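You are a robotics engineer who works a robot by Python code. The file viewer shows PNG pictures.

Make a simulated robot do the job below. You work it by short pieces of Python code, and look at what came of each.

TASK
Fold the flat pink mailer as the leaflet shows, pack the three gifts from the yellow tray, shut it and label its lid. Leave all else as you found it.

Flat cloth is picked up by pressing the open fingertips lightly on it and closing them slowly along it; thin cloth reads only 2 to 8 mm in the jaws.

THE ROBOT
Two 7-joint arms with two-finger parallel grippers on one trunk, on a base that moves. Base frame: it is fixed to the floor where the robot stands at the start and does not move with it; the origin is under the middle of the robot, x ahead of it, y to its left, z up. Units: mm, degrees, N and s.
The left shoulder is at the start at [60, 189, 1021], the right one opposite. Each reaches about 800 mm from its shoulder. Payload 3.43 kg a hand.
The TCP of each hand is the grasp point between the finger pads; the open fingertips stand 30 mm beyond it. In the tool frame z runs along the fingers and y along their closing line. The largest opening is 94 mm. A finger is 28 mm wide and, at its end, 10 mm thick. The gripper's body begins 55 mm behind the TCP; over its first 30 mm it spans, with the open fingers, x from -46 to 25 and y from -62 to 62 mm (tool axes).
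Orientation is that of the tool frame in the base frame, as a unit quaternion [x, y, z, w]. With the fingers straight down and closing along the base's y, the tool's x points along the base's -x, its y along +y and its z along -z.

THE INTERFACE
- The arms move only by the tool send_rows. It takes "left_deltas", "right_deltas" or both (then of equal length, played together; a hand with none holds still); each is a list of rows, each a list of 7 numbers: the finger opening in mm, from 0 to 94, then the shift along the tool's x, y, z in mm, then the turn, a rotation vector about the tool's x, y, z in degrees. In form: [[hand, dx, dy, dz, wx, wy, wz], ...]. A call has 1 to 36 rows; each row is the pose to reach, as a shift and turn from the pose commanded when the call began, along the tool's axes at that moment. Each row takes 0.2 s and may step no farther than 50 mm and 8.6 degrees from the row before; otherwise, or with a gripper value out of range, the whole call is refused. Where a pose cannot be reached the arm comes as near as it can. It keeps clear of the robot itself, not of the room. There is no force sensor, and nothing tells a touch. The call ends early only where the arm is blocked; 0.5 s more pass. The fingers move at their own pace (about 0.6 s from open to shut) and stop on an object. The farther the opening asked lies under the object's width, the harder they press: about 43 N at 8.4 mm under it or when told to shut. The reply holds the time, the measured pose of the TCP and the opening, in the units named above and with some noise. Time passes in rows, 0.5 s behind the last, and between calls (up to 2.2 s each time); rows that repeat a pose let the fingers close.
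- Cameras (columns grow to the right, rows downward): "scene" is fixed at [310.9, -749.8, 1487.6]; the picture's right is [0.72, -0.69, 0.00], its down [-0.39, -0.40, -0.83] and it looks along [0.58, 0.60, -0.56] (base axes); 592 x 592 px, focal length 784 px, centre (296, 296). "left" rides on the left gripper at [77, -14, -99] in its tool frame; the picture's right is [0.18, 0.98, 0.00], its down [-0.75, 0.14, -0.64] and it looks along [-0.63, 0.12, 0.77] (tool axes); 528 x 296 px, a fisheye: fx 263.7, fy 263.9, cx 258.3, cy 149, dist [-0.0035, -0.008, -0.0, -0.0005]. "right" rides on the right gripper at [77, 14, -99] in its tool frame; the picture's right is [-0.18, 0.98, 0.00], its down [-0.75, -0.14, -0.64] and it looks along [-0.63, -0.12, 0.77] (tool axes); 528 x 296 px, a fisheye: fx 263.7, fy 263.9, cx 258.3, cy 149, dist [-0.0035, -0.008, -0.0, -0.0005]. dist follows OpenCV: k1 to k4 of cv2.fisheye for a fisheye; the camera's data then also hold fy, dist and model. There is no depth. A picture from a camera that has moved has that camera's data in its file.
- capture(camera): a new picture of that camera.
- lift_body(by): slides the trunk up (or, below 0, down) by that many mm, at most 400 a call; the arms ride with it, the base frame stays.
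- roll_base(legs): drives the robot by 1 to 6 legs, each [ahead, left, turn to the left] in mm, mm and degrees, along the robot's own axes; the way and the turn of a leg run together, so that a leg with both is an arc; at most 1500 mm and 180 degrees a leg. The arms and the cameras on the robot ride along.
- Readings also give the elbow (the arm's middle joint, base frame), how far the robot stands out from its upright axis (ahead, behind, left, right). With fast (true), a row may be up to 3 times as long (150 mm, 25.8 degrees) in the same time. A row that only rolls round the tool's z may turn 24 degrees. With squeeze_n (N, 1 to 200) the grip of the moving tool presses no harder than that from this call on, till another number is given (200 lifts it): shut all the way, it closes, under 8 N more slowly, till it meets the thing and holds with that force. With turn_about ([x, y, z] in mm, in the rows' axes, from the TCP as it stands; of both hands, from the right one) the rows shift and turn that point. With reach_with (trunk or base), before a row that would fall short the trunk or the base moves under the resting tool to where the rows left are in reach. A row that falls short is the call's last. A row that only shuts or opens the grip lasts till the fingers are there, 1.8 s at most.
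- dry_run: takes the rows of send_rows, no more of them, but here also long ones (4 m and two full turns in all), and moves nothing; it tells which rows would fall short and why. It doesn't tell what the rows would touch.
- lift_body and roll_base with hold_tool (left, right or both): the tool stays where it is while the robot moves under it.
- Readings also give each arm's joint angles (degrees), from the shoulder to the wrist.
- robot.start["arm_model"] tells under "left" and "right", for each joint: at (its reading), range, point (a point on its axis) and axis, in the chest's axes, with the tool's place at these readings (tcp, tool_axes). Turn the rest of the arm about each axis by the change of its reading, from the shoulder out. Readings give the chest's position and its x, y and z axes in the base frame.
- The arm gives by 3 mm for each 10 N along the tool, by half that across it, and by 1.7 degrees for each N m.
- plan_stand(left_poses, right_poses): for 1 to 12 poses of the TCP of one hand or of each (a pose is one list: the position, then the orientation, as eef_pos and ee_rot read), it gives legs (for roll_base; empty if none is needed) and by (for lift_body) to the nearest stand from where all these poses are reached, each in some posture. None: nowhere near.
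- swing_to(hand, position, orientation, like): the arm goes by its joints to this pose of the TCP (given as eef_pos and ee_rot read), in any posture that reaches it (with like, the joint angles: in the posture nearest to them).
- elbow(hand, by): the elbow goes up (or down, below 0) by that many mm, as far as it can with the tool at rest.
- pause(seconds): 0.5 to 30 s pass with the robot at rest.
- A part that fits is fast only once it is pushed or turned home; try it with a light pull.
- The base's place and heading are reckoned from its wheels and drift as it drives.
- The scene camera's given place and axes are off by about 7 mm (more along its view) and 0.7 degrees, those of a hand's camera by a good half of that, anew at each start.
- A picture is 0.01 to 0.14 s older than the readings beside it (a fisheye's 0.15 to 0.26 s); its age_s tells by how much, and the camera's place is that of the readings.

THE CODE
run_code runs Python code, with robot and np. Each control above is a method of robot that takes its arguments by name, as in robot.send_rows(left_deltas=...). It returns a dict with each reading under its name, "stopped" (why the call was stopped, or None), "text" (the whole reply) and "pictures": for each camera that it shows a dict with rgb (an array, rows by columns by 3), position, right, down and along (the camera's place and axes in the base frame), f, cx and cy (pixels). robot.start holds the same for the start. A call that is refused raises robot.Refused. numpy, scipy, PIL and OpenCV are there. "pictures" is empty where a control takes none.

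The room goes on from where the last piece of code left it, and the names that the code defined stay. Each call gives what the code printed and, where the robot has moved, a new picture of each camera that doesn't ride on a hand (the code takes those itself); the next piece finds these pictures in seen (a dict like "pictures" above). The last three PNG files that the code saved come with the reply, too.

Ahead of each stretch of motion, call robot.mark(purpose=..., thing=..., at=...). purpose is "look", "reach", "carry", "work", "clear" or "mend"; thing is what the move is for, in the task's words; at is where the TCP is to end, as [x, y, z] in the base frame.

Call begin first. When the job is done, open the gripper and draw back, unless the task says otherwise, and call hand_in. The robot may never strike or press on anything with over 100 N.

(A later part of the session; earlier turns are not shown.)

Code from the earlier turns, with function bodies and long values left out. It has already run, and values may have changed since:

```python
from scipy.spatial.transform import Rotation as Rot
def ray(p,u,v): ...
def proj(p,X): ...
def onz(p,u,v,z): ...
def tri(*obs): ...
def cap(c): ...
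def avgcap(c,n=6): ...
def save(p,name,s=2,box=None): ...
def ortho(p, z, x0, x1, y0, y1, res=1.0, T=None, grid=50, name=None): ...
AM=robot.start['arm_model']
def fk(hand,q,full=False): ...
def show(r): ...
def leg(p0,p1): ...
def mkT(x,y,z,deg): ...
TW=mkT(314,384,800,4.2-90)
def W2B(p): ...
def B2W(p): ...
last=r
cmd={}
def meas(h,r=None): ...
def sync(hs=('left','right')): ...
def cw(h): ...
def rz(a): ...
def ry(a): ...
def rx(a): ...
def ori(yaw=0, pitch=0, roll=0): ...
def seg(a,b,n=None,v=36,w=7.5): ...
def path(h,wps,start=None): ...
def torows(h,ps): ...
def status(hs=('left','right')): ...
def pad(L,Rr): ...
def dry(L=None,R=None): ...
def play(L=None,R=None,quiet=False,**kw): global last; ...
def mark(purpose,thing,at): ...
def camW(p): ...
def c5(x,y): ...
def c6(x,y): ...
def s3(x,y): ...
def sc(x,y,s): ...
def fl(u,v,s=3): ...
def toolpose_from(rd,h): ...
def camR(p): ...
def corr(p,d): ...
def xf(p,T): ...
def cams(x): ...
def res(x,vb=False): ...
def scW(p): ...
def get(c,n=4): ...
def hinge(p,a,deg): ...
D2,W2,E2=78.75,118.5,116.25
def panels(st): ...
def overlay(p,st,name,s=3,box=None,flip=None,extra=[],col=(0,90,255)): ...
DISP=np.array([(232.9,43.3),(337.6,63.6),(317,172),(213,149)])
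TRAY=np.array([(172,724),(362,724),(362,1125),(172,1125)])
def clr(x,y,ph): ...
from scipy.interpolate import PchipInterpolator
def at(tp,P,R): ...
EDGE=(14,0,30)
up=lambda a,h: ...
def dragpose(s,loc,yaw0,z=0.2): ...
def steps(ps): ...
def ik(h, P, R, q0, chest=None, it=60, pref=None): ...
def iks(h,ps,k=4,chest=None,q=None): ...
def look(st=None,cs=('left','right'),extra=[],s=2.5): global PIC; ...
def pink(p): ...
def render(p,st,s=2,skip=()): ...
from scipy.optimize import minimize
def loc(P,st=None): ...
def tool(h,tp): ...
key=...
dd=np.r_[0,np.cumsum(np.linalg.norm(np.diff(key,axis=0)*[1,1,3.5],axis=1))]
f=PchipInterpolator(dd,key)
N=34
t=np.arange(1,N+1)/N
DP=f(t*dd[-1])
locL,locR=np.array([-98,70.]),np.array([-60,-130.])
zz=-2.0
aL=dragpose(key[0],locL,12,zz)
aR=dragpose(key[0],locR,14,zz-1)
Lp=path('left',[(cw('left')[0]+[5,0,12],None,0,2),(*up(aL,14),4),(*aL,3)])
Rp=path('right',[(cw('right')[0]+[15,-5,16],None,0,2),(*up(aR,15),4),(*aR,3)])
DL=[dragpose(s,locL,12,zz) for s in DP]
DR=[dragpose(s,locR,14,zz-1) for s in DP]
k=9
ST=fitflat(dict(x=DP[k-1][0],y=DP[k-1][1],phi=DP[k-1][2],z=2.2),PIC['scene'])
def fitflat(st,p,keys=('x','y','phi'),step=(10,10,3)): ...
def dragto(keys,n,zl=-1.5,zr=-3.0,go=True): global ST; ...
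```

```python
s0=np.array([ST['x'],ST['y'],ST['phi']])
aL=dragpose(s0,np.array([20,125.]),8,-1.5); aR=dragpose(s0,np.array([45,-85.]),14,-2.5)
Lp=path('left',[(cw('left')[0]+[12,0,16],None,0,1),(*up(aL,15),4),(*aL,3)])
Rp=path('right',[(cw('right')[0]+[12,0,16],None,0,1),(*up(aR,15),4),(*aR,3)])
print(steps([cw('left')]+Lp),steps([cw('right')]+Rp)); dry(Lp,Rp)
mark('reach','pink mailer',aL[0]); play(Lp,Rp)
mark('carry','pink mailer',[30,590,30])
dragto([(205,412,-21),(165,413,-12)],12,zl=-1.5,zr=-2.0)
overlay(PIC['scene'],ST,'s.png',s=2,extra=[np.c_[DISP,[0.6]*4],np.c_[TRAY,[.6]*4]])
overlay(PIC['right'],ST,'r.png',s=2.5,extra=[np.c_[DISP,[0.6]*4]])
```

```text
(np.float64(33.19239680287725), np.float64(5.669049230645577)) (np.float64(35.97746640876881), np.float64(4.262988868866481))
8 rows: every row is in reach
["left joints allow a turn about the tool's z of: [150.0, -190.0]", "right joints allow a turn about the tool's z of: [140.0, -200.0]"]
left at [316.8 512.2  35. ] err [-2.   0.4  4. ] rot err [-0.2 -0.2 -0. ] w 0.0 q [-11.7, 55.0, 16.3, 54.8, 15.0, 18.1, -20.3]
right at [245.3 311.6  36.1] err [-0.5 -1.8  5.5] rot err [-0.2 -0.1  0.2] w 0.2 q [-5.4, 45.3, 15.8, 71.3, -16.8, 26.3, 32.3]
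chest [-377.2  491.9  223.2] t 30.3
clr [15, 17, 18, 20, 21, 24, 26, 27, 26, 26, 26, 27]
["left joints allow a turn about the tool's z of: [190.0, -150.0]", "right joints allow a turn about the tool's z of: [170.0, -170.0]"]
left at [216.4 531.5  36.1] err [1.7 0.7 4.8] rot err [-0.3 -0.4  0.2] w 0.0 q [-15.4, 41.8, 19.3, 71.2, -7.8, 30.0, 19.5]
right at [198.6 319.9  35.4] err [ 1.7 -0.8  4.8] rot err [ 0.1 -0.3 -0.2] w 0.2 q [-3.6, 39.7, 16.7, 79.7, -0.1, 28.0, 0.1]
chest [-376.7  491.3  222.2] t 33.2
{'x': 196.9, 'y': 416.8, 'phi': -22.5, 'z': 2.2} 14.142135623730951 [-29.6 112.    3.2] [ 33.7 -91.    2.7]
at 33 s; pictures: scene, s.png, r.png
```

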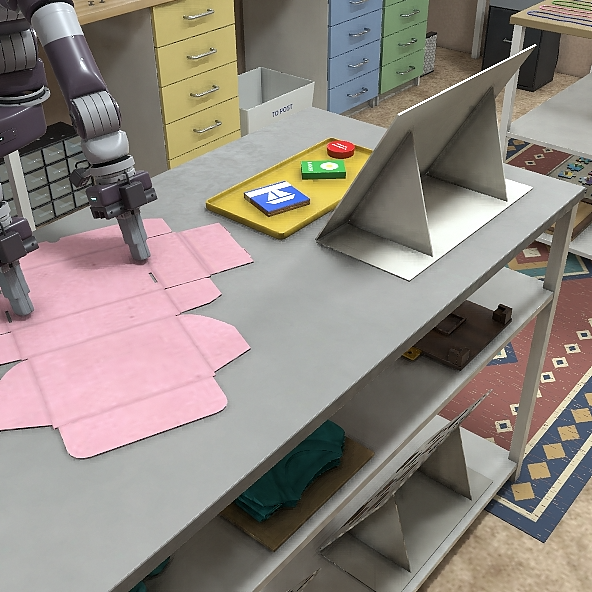

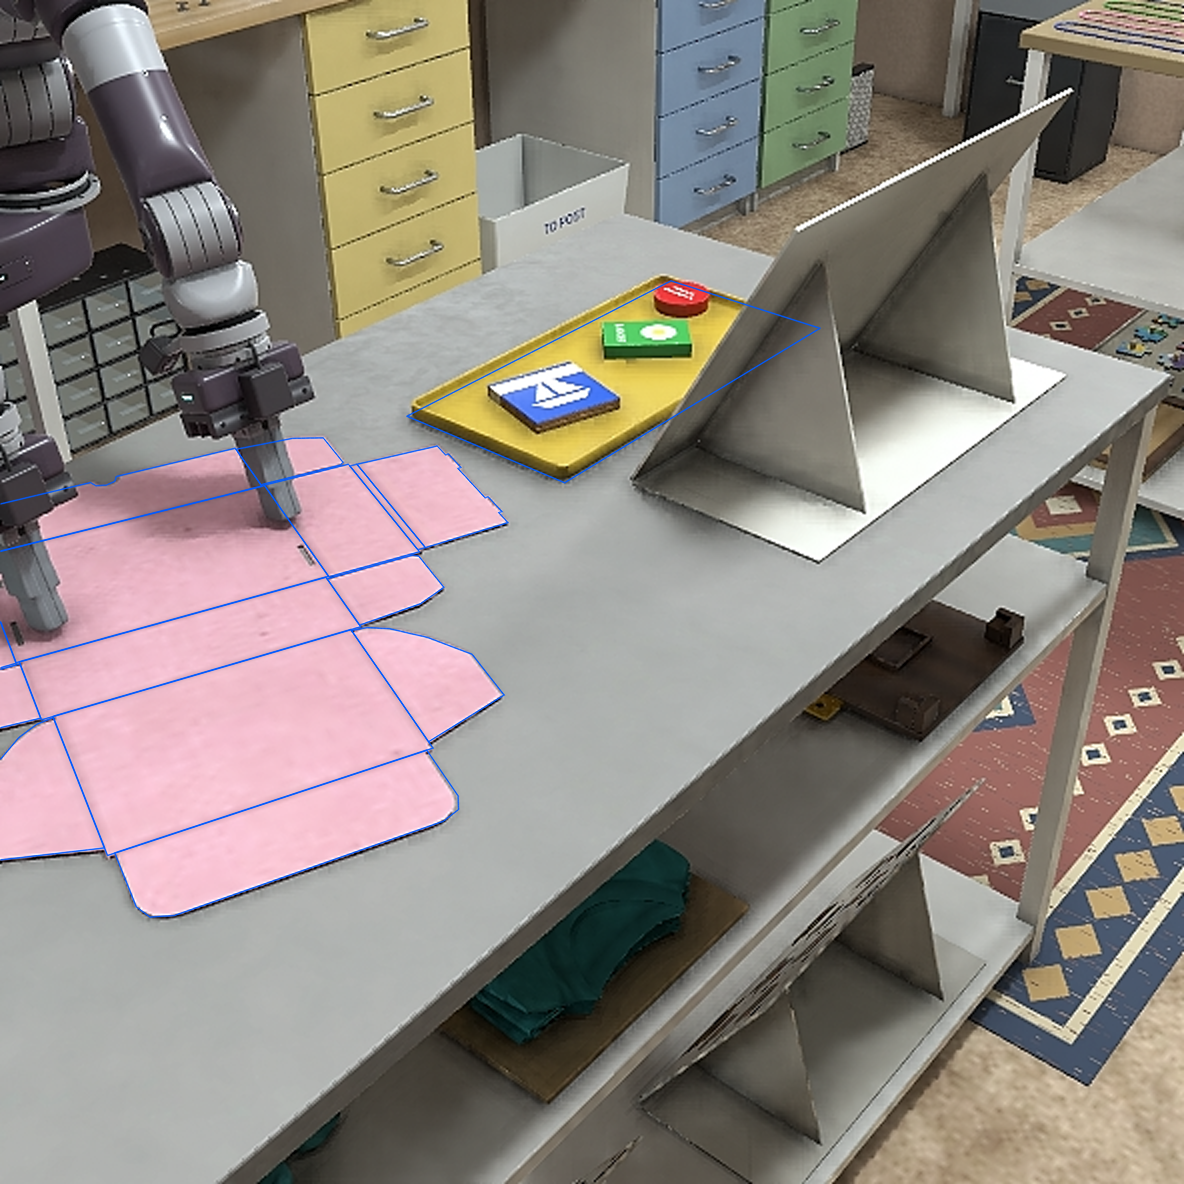

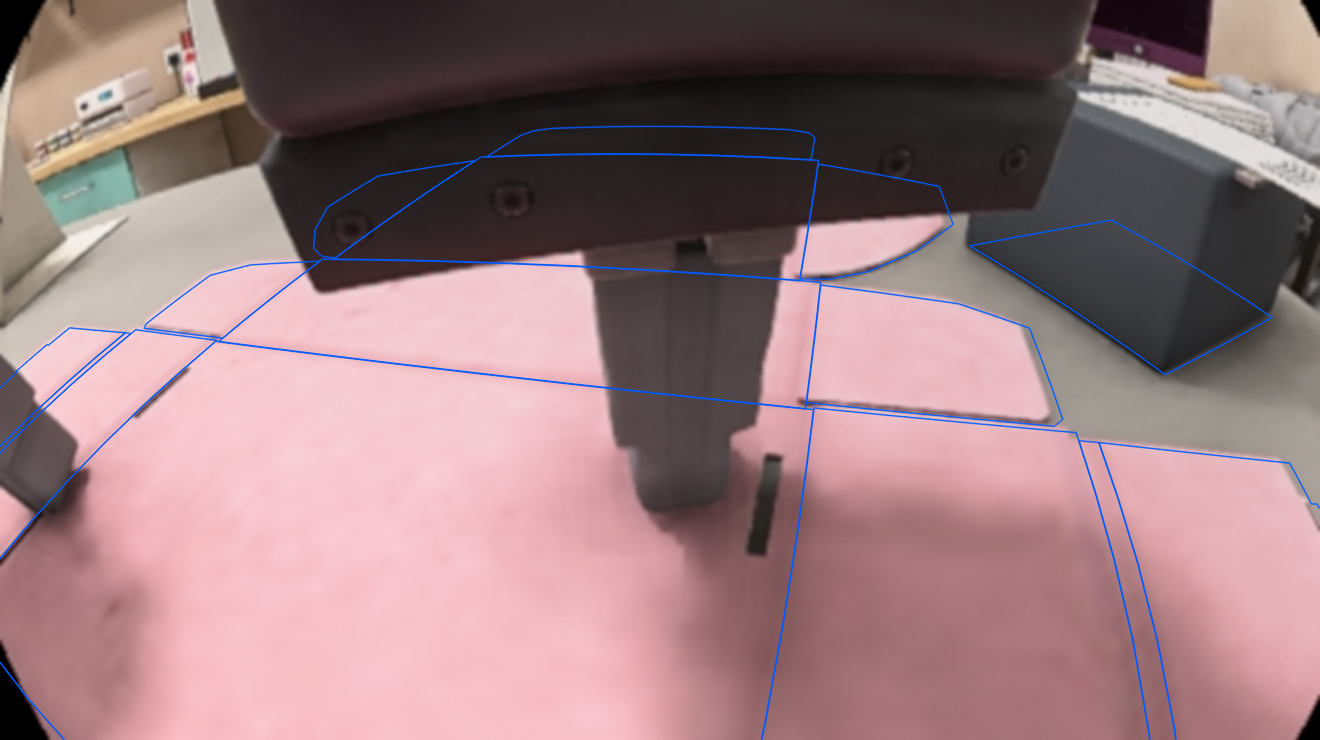

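```python
s0=np.array([ST['x'],ST['y'],ST['phi']])
aL=dragpose(s0,np.array([55,232.]),12,-1.5)
Lp=path('left',[(cw('left')[0]+[12,10,16],None,0,1),(*up(aL,15),4),(*aL,3)])
Rp=path('right',[(cw('right')[0]+[0,0,2.5],None,0,8)])
print(steps([cw('left')]+Lp)); dry(Lp,Rp)
mark('reach','pink mailer',aL[0]); play(Lp,Rp)
mark('carry','pink mailer',[100,700,30])
dragto([(176,412,-15),(140,410,-7)],10,zl=-1.5,zr=0.5)
overlay(PIC['scene'],ST,'s.png',s=2,extra=[np.c_[DISP,[0.6]*4],np.c_[TRAY,[.6]*4]])
```

```text
(np.float64(31.09064907927699), np.float64(5.365706502863541))
8 rows: every row is in reach
["left joints allow a turn about the tool's z of: [160.0, -190.0]", "right joints allow a turn about the tool's z of: [170.0, -170.0]"]
left at [328.2 612.2  35.5] err [-0.9  0.7  4.8] rot err [-0.2 -0.3  0.3] w 0.0 q [-3.2, 51.5, 19.4, 58.5, 16.0, 12.8, -19.7]
right at [198.7 319.2  36.1] err [ 1.8 -1.5  3. ] rot err [-0.  -0.1 -0.1] w 0.2 q [-3.6, 39.8, 16.6, 79.6, 0.0, 28.6, 0.1]
chest [-376.8  491.3  222.2] t 35.0
clr [19, 22, 26, 27, 27, 27, 27, 27, 28, 30]
["left joints allow a turn about the tool's z of: [190.0, -150.0]", "right joints allow a turn about the tool's z of: [190.0, -140.0]"]
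left at [227.4 633.   36. ] err [ 1.5 -0.8  4.5] rot err [-0.2 -0.6  0.1] w 0.0 q [-4.6, 39.1, 20.8, 75.0, -8.6, 25.2, 18.5]
right at [167.1 316.2  34.5] err [ 0.3 -1.5  1.6] rot err [-0.  -0.1 -0.2] w 0.2 q [-1.7, 35.1, 19.1, 84.9, 8.2, 28.2, -24.1]
chest [-376.6  491.3  222.1] t 37.4
{'x': 153.9, 'y': 412.5, 'phi': -11.6, 'z': 2.2} 29.832867780352597 [ 25.1 229.9   3. ] [ 26.5 -94.9   2.1]
at 37 s; pictures: scene, s.png
```

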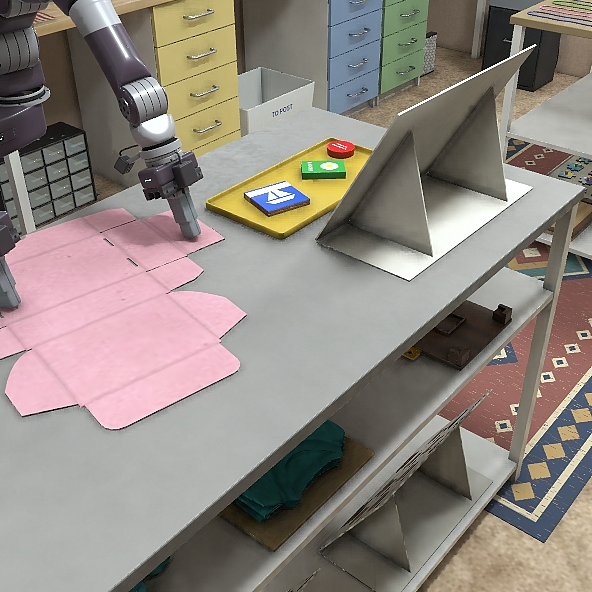

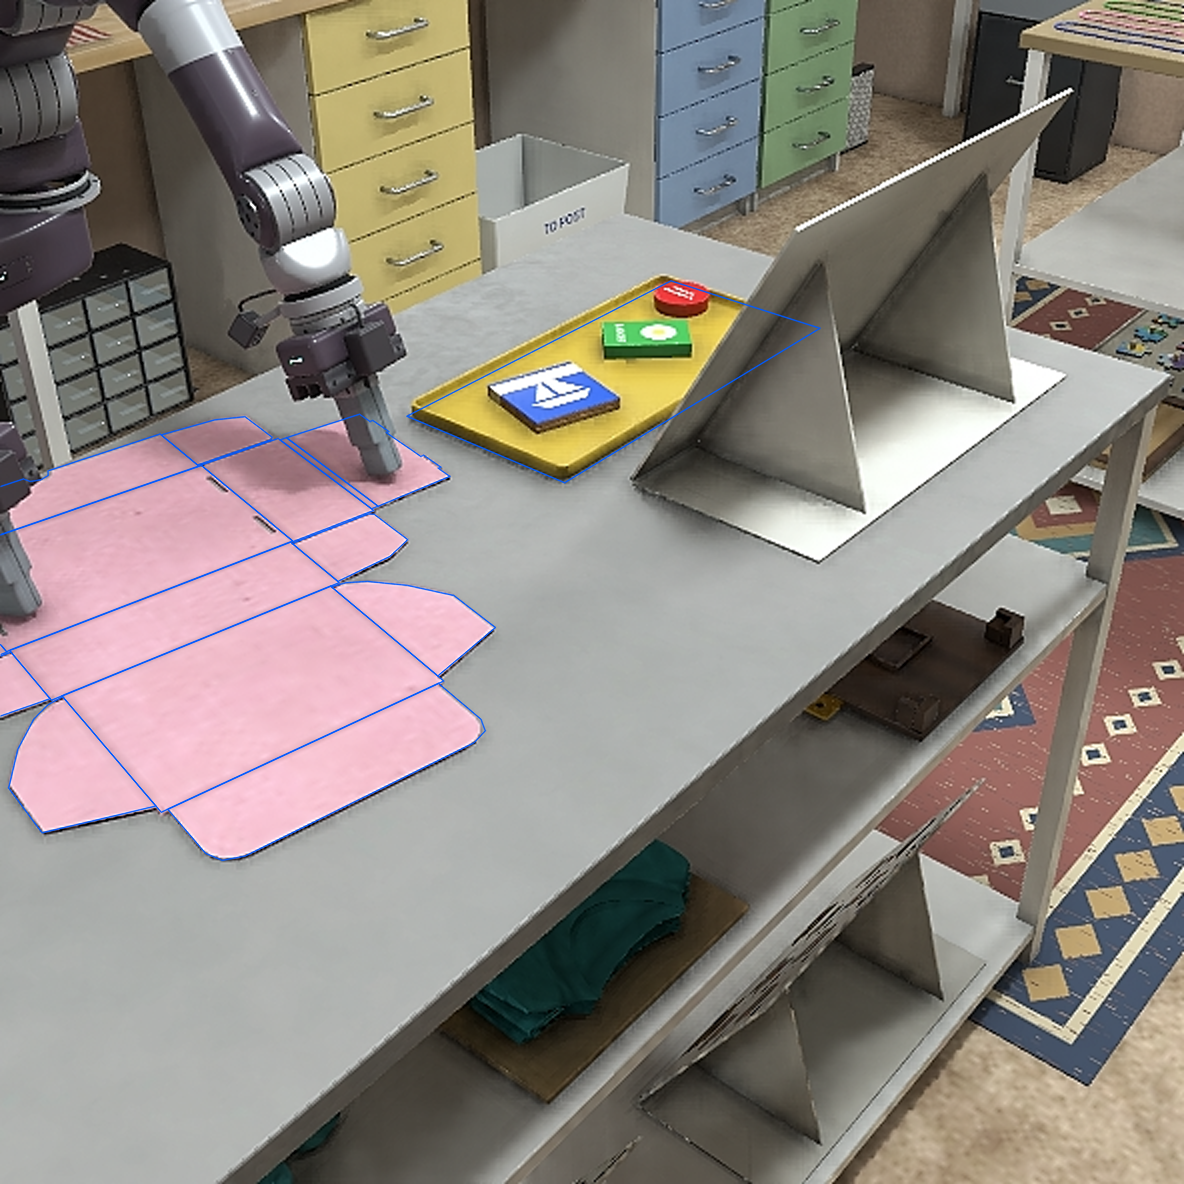

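```python
dragto([(105,418,-3),(62,452,2.5)],14,zl=-1.0,zr=-0.5)
overlay(PIC['scene'],ST,'s.png',s=2,extra=[np.c_[DISP,[0.6]*4],np.c_[TRAY,[.6]*4]])
overlay(PIC['right'],ST,'r.png',s=2.5)
```

```text
clr [32, 35, 37, 36, 34, 32, 30, 29, 27, 24, 26, 32, 40, 48]
["left joints allow a turn about the tool's z of: [190.0, -140.0]", "right joints allow a turn about the tool's z of: [200.0, -140.0]"]
left at [ 82.8 684.9  34.3] err [-1.7 -1.6  3.7] rot err [-0.2 -0.3  0.1] w 0.0 q [1.4, 20.3, 29.0, 98.9, -5.1, 24.5, 23.9]
right at [ 99.  363.5  33.5] err [-0.9 -1.1  2.2] rot err [-0.2  0.2  0.2] w 0.2 q [-8.4, 27.3, 22.8, 95.0, 7.1, 27.7, -31.2]
chest [-377.9  491.3  223.5] t 40.6
{'x': 86.4, 'y': 447.4, 'phi': -1.8, 'z': 2.2} 5.656854249492381 [-20.2 233.5   2.7] [  7.3 -88.7   1.8]
at 41 s; pictures: scene, s.png, r.png
```

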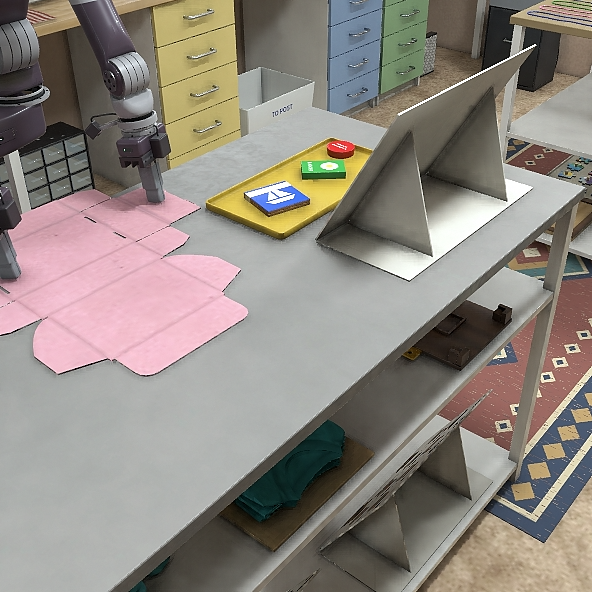

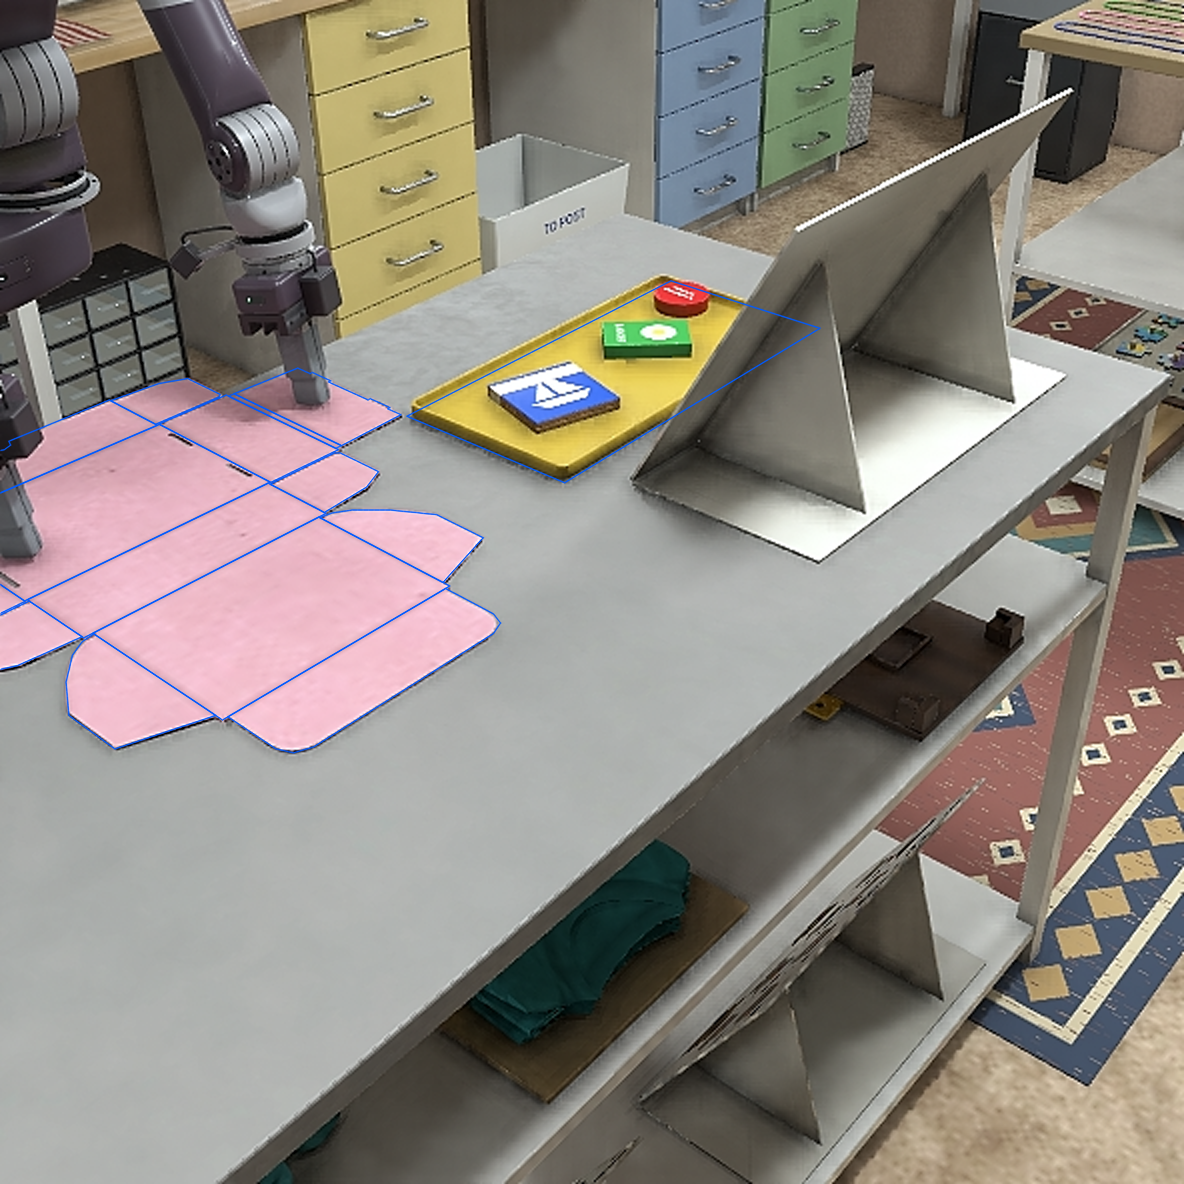

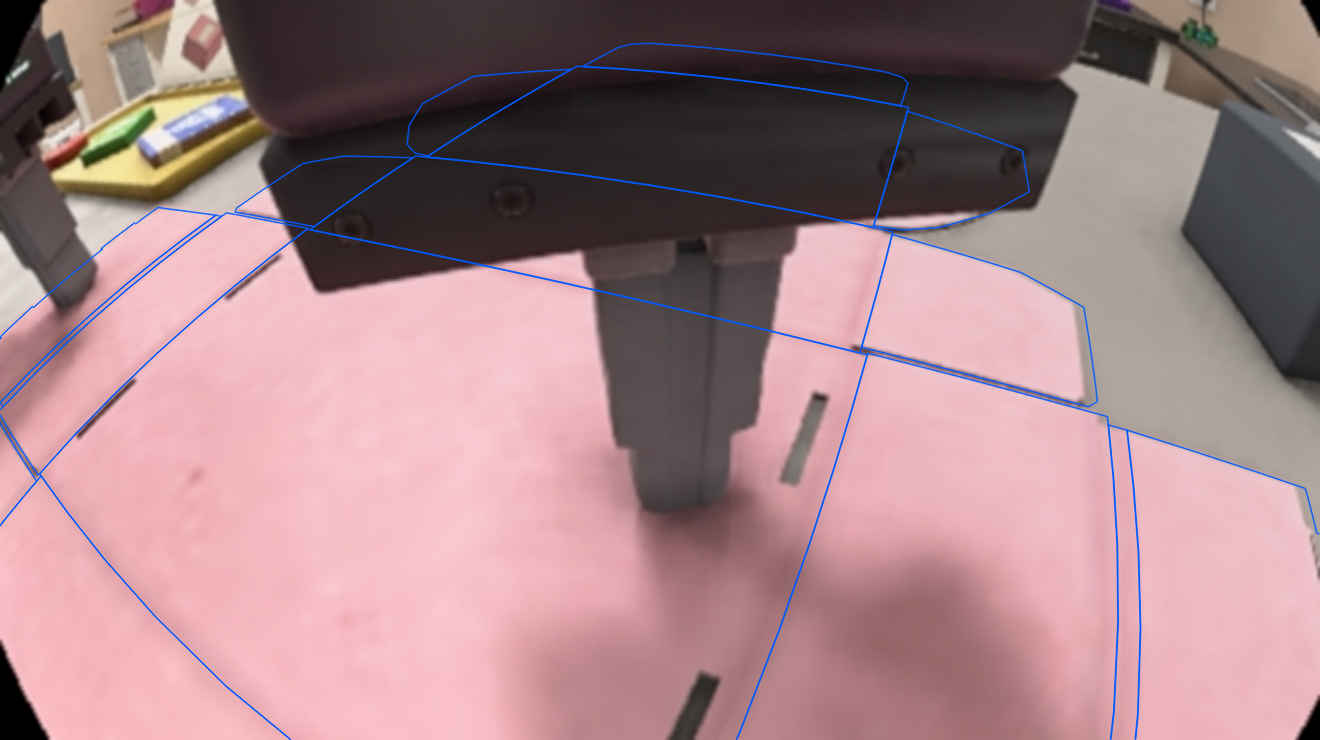

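```python
def tilt(dirv,ydir):
    z=np.array(dirv,float); z/=np.linalg.norm(z); y=np.array(ydir,float); y-=z*(y@z); y/=np.linalg.norm(y); return np.c_[np.cross(y,z),y,z]
TIP=(0,0,30)
for yw,pt,Y in[(-40,40,490),(-35,40,540),(-50,50,490),(-55,55,520),(-30,30,500)]:
    R=ori(yw,pt); P=at(TIP,[-55,Y,-35],R)
    ps=path('left',[([70,680,70],),(P+[-25,0,100],R),(P+[-25,0,0],),(P,)])
    print(yw,pt,Y,'wrist',P-205*R[:,2]); dry(ps); iks('left',ps,100)
```

```text
-40 40 490 wrist [-170.7  587.1  145. ]
15 rows: left hand would fall short: row 7, 10, 11, 12, 13, 14, 15 (row 7: joint 2 at its end (1 is at the shoulder); short by 5.0 mm and 1.0 degrees; another posture of the arm reaches the last pose; with reach_with the robot looks for a place from which the rows are in reach)
left 14 [-70. 502. -12.] [ -27.  -18.   83.  109.  162.   33. -172.] 12.9
-35 40 540 wrist [-178.7  626.6  145. ]
15 rows: left hand would fall short: row 7, 10, 11, 12, 13, 14, 15 (row 7: joint 2 at its end (1 is at the shoulder); short by 8.0 mm and 2.0 degrees; another posture of the arm reaches the last pose; with reach_with the robot looks for a place from which the rows are in reach)
left 14 [-71. 551. -12.] [ -15.  -18.   81.  115.  155.   36. -172.] 16.9
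-50 50 490 wrist [-170.7  627.9  116.1]
17 rows: left hand would fall short: row 13, 14, 15, 16, 17 (row 13: joint 2, 7 at its end (1 is at the shoulder); short by 12.0 mm and 4.0 degrees; another posture of the arm reaches the last pose; with reach_with the robot looks for a place from which the rows are in reach)
left 16 [-70. 508. -16.] [ -15.  -18.   92.  103.  140.   46. -172.] 16.6
-55 55 520 wrist [-165.4  677.7   99.8]
18 rows: left hand would fall short: row 14, 15, 16, 17, 18 (row 14: joint 2, 7 at its end (1 is at the shoulder); short by 18.0 mm and 7.0 degrees; another posture of the arm reaches the last pose; with reach_with the robot looks for a place from which the rows are in reach)
left 17 [-69. 540. -18.] [   3.  -18.   95.   99.  118.   52. -172.] 17.3
-30 30 500 wrist [-156.8  558.8  168.5]
14 rows: left hand would fall short: row 9, 11, 12, 13, 14 (row 9: joint 2 at its end (1 is at the shoulder); short by 25.0 mm and 6.0 degrees; another posture of the arm reaches the last pose; with reach_with the robot looks for a place from which the rows are in reach)
left 13 [-68. 508.  -9.] [ -37.  -18.   78.  108. -164.   18.  172.] 3.0
at 41 s; pictures: scene
```

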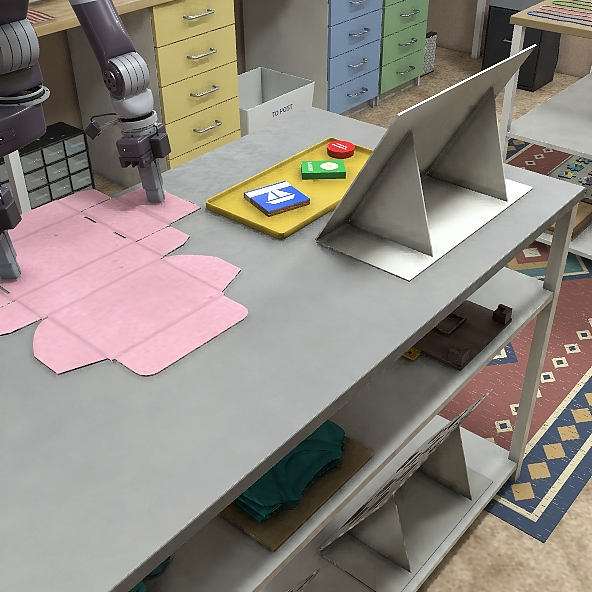

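```python
def chestT(chest=None):
    return (B2W(last['chest position']) if chest is None else np.array(chest,float)), TW[:3,:3].T@np.array(last['chest axes']).T
def fkW(h,q,chest=None):
    c,Rc=chestT(chest); P,R=fk(h,q); return c+Rc@P,Rc@R
def sols(h,P,R,chest=None):
    out=[]
    for j5 in(-120,0,120):
        for j6 in(-50,30):
            for j7 in(-120,0,120):
                q,e=ik(h,P,R,np.array([0,25,20,95,j5,j6,j7],float),chest,40)
                if e<1 and not any(abs(q[4]-o[4])<40 and q[5]*o[5]>0 and abs(q[6]-o[6])<60 for o in out): out.append(q)
    return out
def shoulder(h,chest=None):
    c,Rc=chestT(chest); return c+Rc@np.array(AM[h]['point'][1])
def inplane(h,P,pitch,roll=0,chest=None):
    d=np.array(P)-shoulder(h,chest); return ori(np.degrees(np.arctan2(d[1],d[0])),pitch,roll)
print(fkW('left',last['left_joint angles'])[0],meas('left')[0])
for pt,Y,roll in[(50,490,0),(45,440,0),(50,530,0),(40,490,0)]:
    tip=np.array([-55,Y,-35.]); R=inplane('left',tip,pt,roll); P=at(TIP,tip,R)
    P1=np.array([60,680,75.]); P2=np.array([0,600,75.])
    ps=path('left',[(P1,inplane('left',P1,15)),(P2,inplane('left',P2,pt,roll)),(P+[-25,0,100],R),(P+[-25,0,0],),(P,)])
    print(pt,Y,'wrist',P-205*R[:,2],[q.round() for q in sols('left',P,R)]); dry(ps)
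```

```text
[ 83.1 684.3  35.5] [ 82.8 684.9  34.3]
50 490 wrist [-200.5  596.1  116.1] [array([-34.,  35.,  39., 138.,  -0., -82.,   0.])]
17 rows: left hand would fall short: row 6, 7, 8, 9, 10, 11, 12, 13, 14, 15, 16, 17 (row 6: joint 2 at its end (1 is at the shoulder); short by 10.0 mm and 4.0 degrees; the last pose is in reach with the trunk moved by 150.0 mm; with reach_with the robot looks for a place from which the rows are in reach)
45 440 wrist [-177.1  552.7  131.2] [array([-41.,  31.,  33., 135.,  -0., -64.,   0.])]
17 rows: left hand would fall short: row 12, 13, 14, 15, 16 (row 12: the arm would meet the robot's body; short by 4.0 mm and 1.0 degrees; another posture of the arm reaches the last pose; with reach_with the robot looks for a place from which the rows are in reach)
50 530 wrist [-211.1  619.7  116.1] [array([-28.,  36.,  42., 139.,   0., -88.,   0.])]
17 rows: left hand would fall short: row 6, 7, 8, 9, 10, 11, 12, 13, 14, 15, 16, 17 (row 6: joint 2 at its end (1 is at the shoulder); short by 10.0 mm and 4.0 degrees; the last pose is in reach with the trunk moved by 200.0 mm; with reach_with the robot looks for a place from which the rows are in reach)
40 490 wrist [-177.1  579.   145. ] [array([-34.,  29.,  32., 140.,  -0., -61.,   0.])]
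15 rows: left hand would fall short: row 6, 7, 8, 9, 10, 11, 12, 13, 14, 15 (row 6: joint 2 at its end (1 is at the shoulder); short by 21.0 mm and 6.0 degrees; another posture of the arm reaches the last pose; with reach_with the robot looks for a place from which the rows are in reach)
at 41 s; pictures: scene
```

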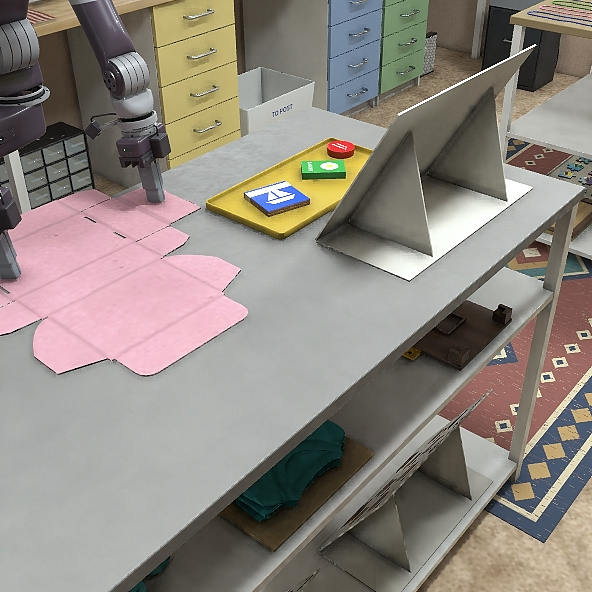

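```python
mark('reach','front wall of the mailer',[-100,500,-10])
play(L=path('left',[([72,670,95],inplane('left',[72,670,95],14),0,3)]),quiet=True)
last=robot.roll_base(legs=[[-85,0,0]],hold_tool='right'); print(last['stopped'])
oldR=cmd['right']; sync(['left']); status()
look(None,()); ST=fitflat(ST,PIC['scene']); print(ST)
overlay(PIC['left'],ST,'l.png',s=2.5); overlay(PIC['right'],ST,'r.png',s=2.5)
for pt,Y,roll in[(50,510,0),(45,510,0),(50,480,0)]:
    tip=np.array([-50,Y,-35.]); R=inplane('left',tip,pt,roll); P=at(TIP,tip,R)
    print(pt,Y,'wrist',P-205*R[:,2],[q.round() for q in sols('left',P,R)]); dry([(P,R,0)])
```

```text
["left joints allow a turn about the tool's z of: [170.0, -170.0]"]
None
left at [-14.9 671.6  96. ] err [0. 0. 0.] rot err [0. 0. 0.] w 0.0 q [0.3, 8.3, 27.3, 107.3, 0.1, 23.0, 0.1]
right at [ 98.5 364.7  35. ] err [-1.4  0.   3.7] rot err [-0.1  0.3  0.1] w 0.2 q [-7.0, 43.2, 14.7, 74.2, 5.7, 40.7, -30.5]
chest [-463.8  496.   223.1] t 44.9
{'x': 84.9, 'y': 449.4, 'phi': -2.1, 'z': 2.2}
50 510 wrist [-211.3  589.9  116.1] [array([-25.,  34.,  33., 128.,   0., -65.,  -0.])]
1 rows: left hand would fall short: row 1 (row 1: joint 2 at its end (1 is at the shoulder); short by 115.0 mm and 26.0 degrees; another posture of the arm reaches the last pose; with reach_with the robot looks for a place from which the rows are in reach)
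45 510 wrist [-198.9  583.8  131.2] [array([-25.,  31.,  30., 129.,   0., -56.,  -0.])]
1 rows: left hand would fall short: row 1 (row 1: joint 2 at its end (1 is at the shoulder); short by 104.0 mm and 21.0 degrees; another posture of the arm reaches the last pose; with reach_with the robot looks for a place from which the rows are in reach)
50 480 wrist [-205.6  570.5  116.1] [array([-29.,  34.,  32., 126.,   0., -62.,  -0.])]
1 rows: left hand would fall short: row 1 (row 1: joint 2 at its end (1 is at the shoulder); short by 127.0 mm and 27.0 degrees; another posture of the arm reaches the last pose; with reach_with the robot looks for a place from which the rows are in reach)
at 45 s; pictures: scene, l.png, r.png
```

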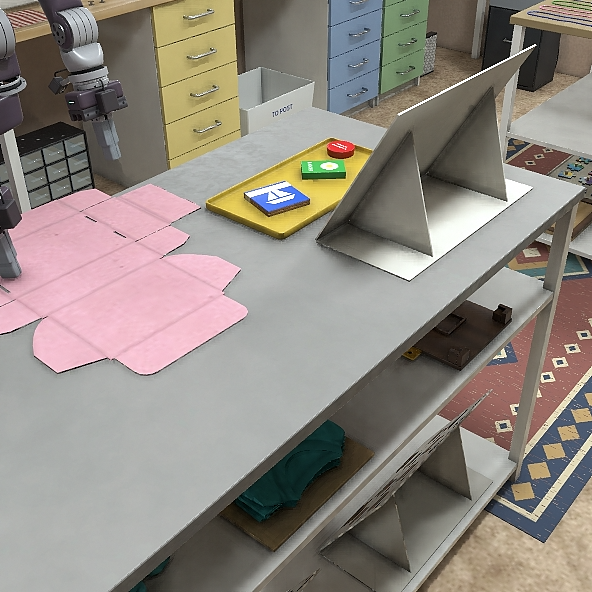

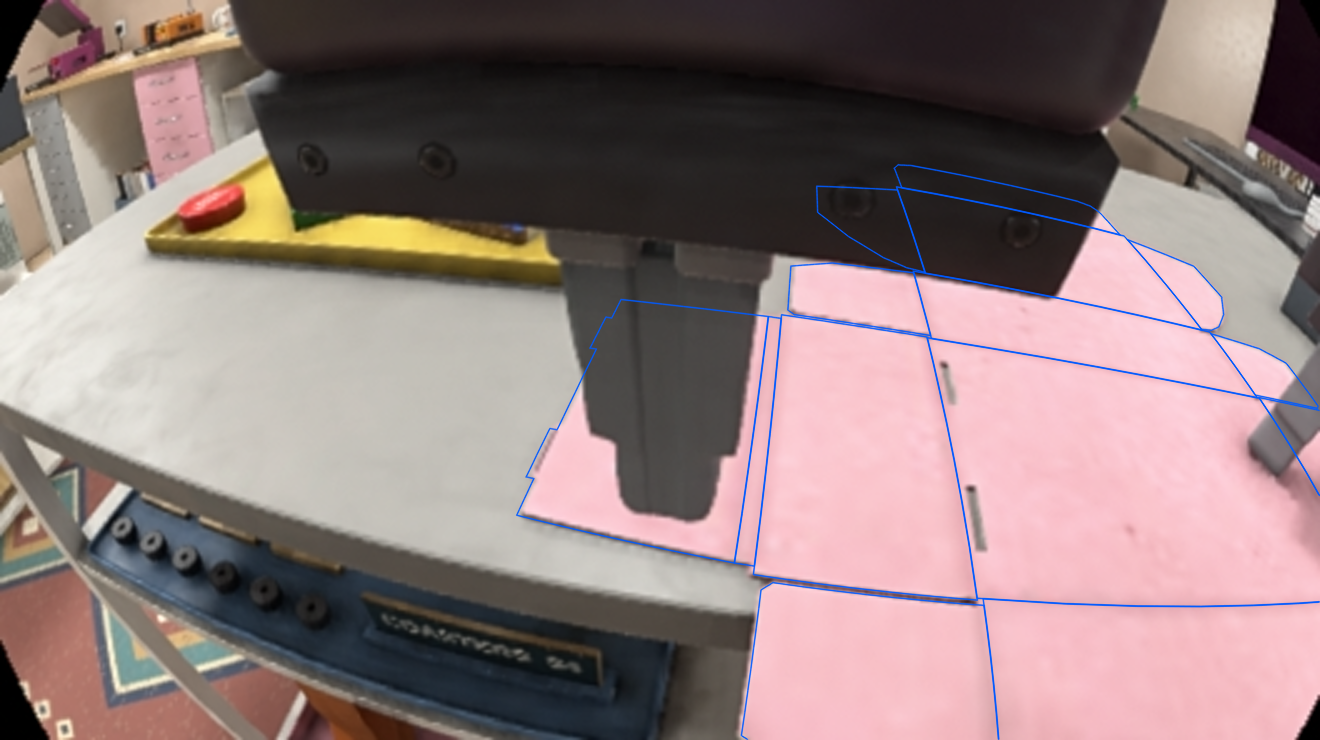

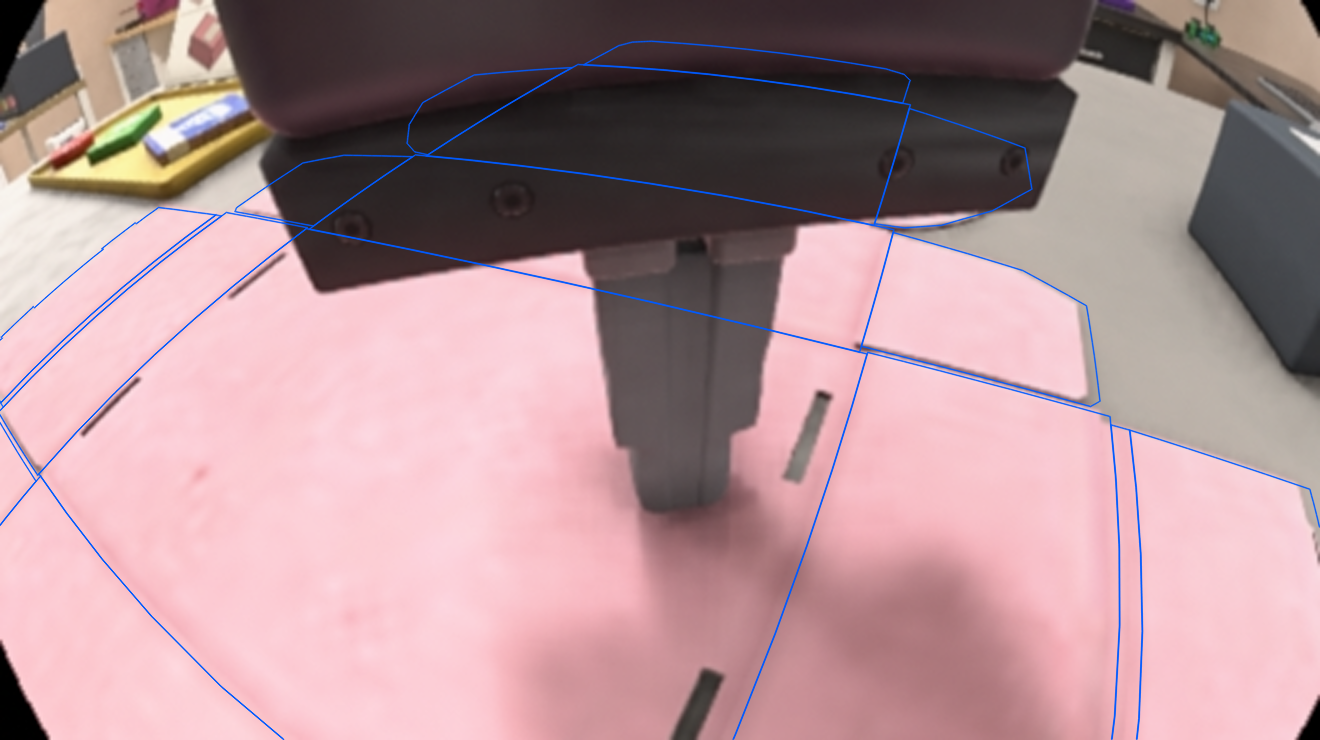

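```python
U=(-14,0,30)
def Lw(p,st=None):
    st=st or ST; return rz(st['phi'])@np.array(p,float)+[st['x'],st['y'],0]
Rf=ori(-20,50)
Pf=at(U,Lw([-172,60,15]),Rf)
q1=sols('left',Pf,Rf); print([q.round() for q in q1]); q1=[q for q in q1 if q[5]<0][0]
q0=np.array(last['left_joint angles'])
for t in np.linspace(0,1,7):
    P,R=fkW('left',q0+(q1-q0)*t); print(loc(P+R@TIP),loc(P+R@[85,-14,-107]))
def swing(h,P,R,like=None):
    global last
    kw=dict(hand=h,position=[float(x) for x in W2B(P)],orientation=[float(x) for x in Rot.from_matrix(TW[:3,:3]@R).as_quat()])
    if like is not None: kw['like']=[float(x) for x in like]
    last=robot.swing_to(**kw)
    cmd[h]=(W2B(P),TW[:3,:3]@R,cmd[h][2]); print(last['stopped']); status()
```

```text
[array([-35.,  27.,  30., 141.,  14., -68.,   6.])]
[-100.8  220.6   66.7] [-216.4  204.9  178.9]
[-98.4 178.6  36.5] [-225.3  171.8  136.7]
[-105.   142.1   13.6] [-241.4  143.3  100.6]
[-118.6  112.6   -1.6] [-262.8  121.3   71.2]
[-136.9   90.3   -8.5] [-287.3  106.6   48.9]
[-158.    74.3   -6.6] [-312.6   99.4   34.1]
[-180.6   62.8    4.3] [-336.7   98.5   27.2]
at 45 s; pictures: none, as the robot has not moved
```

```python
Rf=ori(-20,47)
Pf=at(U,Lw([-166,55,62]),Rf)
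q1=[q for q in sols('left',Pf,Rf) if q[5]<0][0]; print(q1)
zs=[]
for t in np.linspace(0,1,9):
    P,R=fkW('left',q0+(q1-q0)*t); zs.append((P+R@EDGE)[2])
print(np.array(zs))
if min(zs)>18:
    mark('reach','front wall of the mailer',Pf)
    swing('left',Pf,Rf,q1)
    def arcF(th,r=52,y=55,R=Rf): return (at(U,Lw([-D2-r*np.cos(np.radians(th)),y,1+r*np.sin(np.radians(th))]),R),R,0.)
    pre=path('left',[(at(U,Lw([-166,55,0]),Rf),Rf,0,3),(at(U,Lw([-150,55,-22]),Rf),Rf,0,1),(at(U,Lw([-134,55,-22]),Rf),Rf,0,1)])
    arc=[arcF(t) for t in np.linspace(-10,115,13)]
    dry(pre+arc)
    look(ST,('left',))
```

```text
[-34.8  16.   20.1 146.8  15.7 -49.8   1.1]
[63.3 50.6 40.6 33.4 29.  27.5 29.  33.6 41.5]
None
left at [-107.8  522.2   72.5] err [0.7 1.  0.3] rot err [ 0.1  0.  -0. ] w 0.0 q [-34.7, 0.4, 41.6, 134.4, 17.5, -43.5, -1.7]
right at [ 98.5 363.7  35. ] err [-1.3 -1.   3.7] rot err [-0.2  0.5  0.2] w 0.2 q [-6.9, 41.9, 18.2, 72.0, 5.7, 40.9, -30.6]
chest [-463.2  493.9  227.3] t 46.7
18 rows: every row is in reach
at 47 s; pictures: scene, l.png
```

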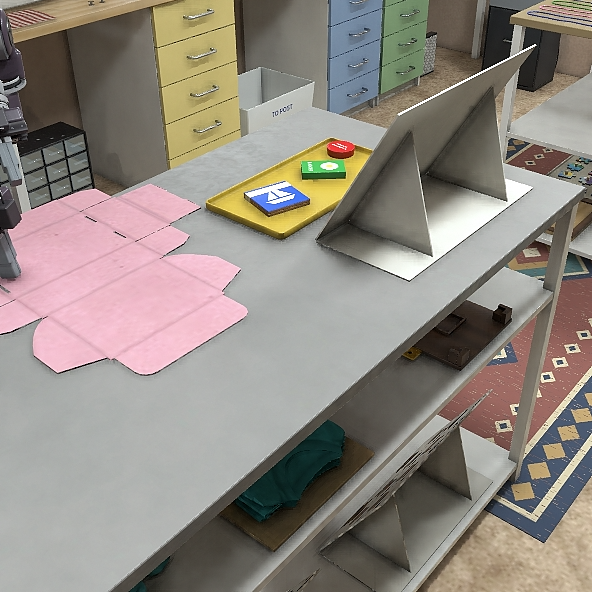

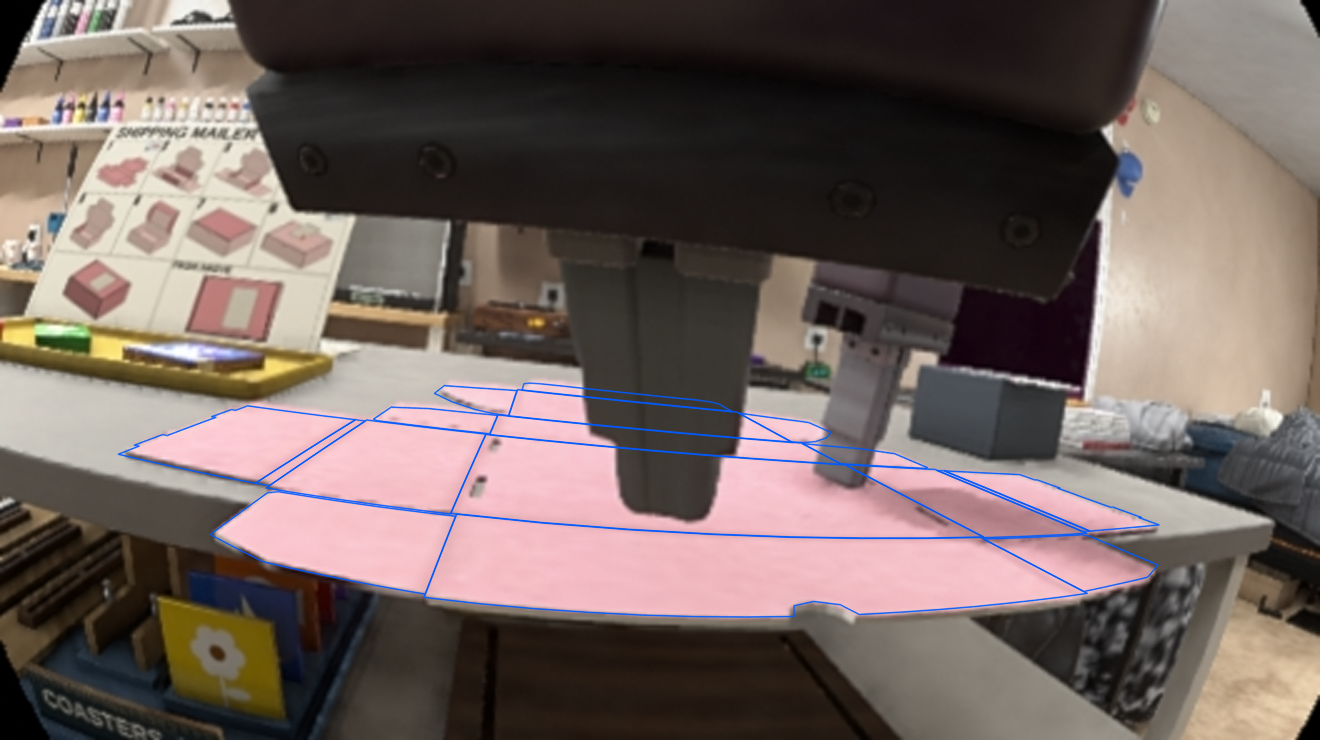

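```python
mark('work','front wall of the mailer',arc[-1][0])
play(L=pre+arc)
ST['F']=118
look(ST,('left','right'))
overlay(PIC['scene'],ST,'s.png',s=4,box=(0,400,1200,1600))
```

```text
["left joints allow a turn about the tool's z of: [170.0, -170.0]"]
left at [ -1.5 518.5  57. ] err [-2.1  1.3 -1.3] rot err [ 0.2  0.3 -0.1] w 0.0 q [-22.0, 12.9, 38.6, 114.7, 5.0, -32.8, -1.9]
right at [100.6 364.5  39. ] err [ 0.7 -0.1  7.7] rot err [-0.2 -0.   0.2] w 0.2 q [-6.9, 41.7, 17.9, 71.9, 5.5, 40.9, -30.4]
chest [-462.9  494.3  227.3] t 50.7
at 51 s; pictures: scene, l.png, r.png, s.png
```

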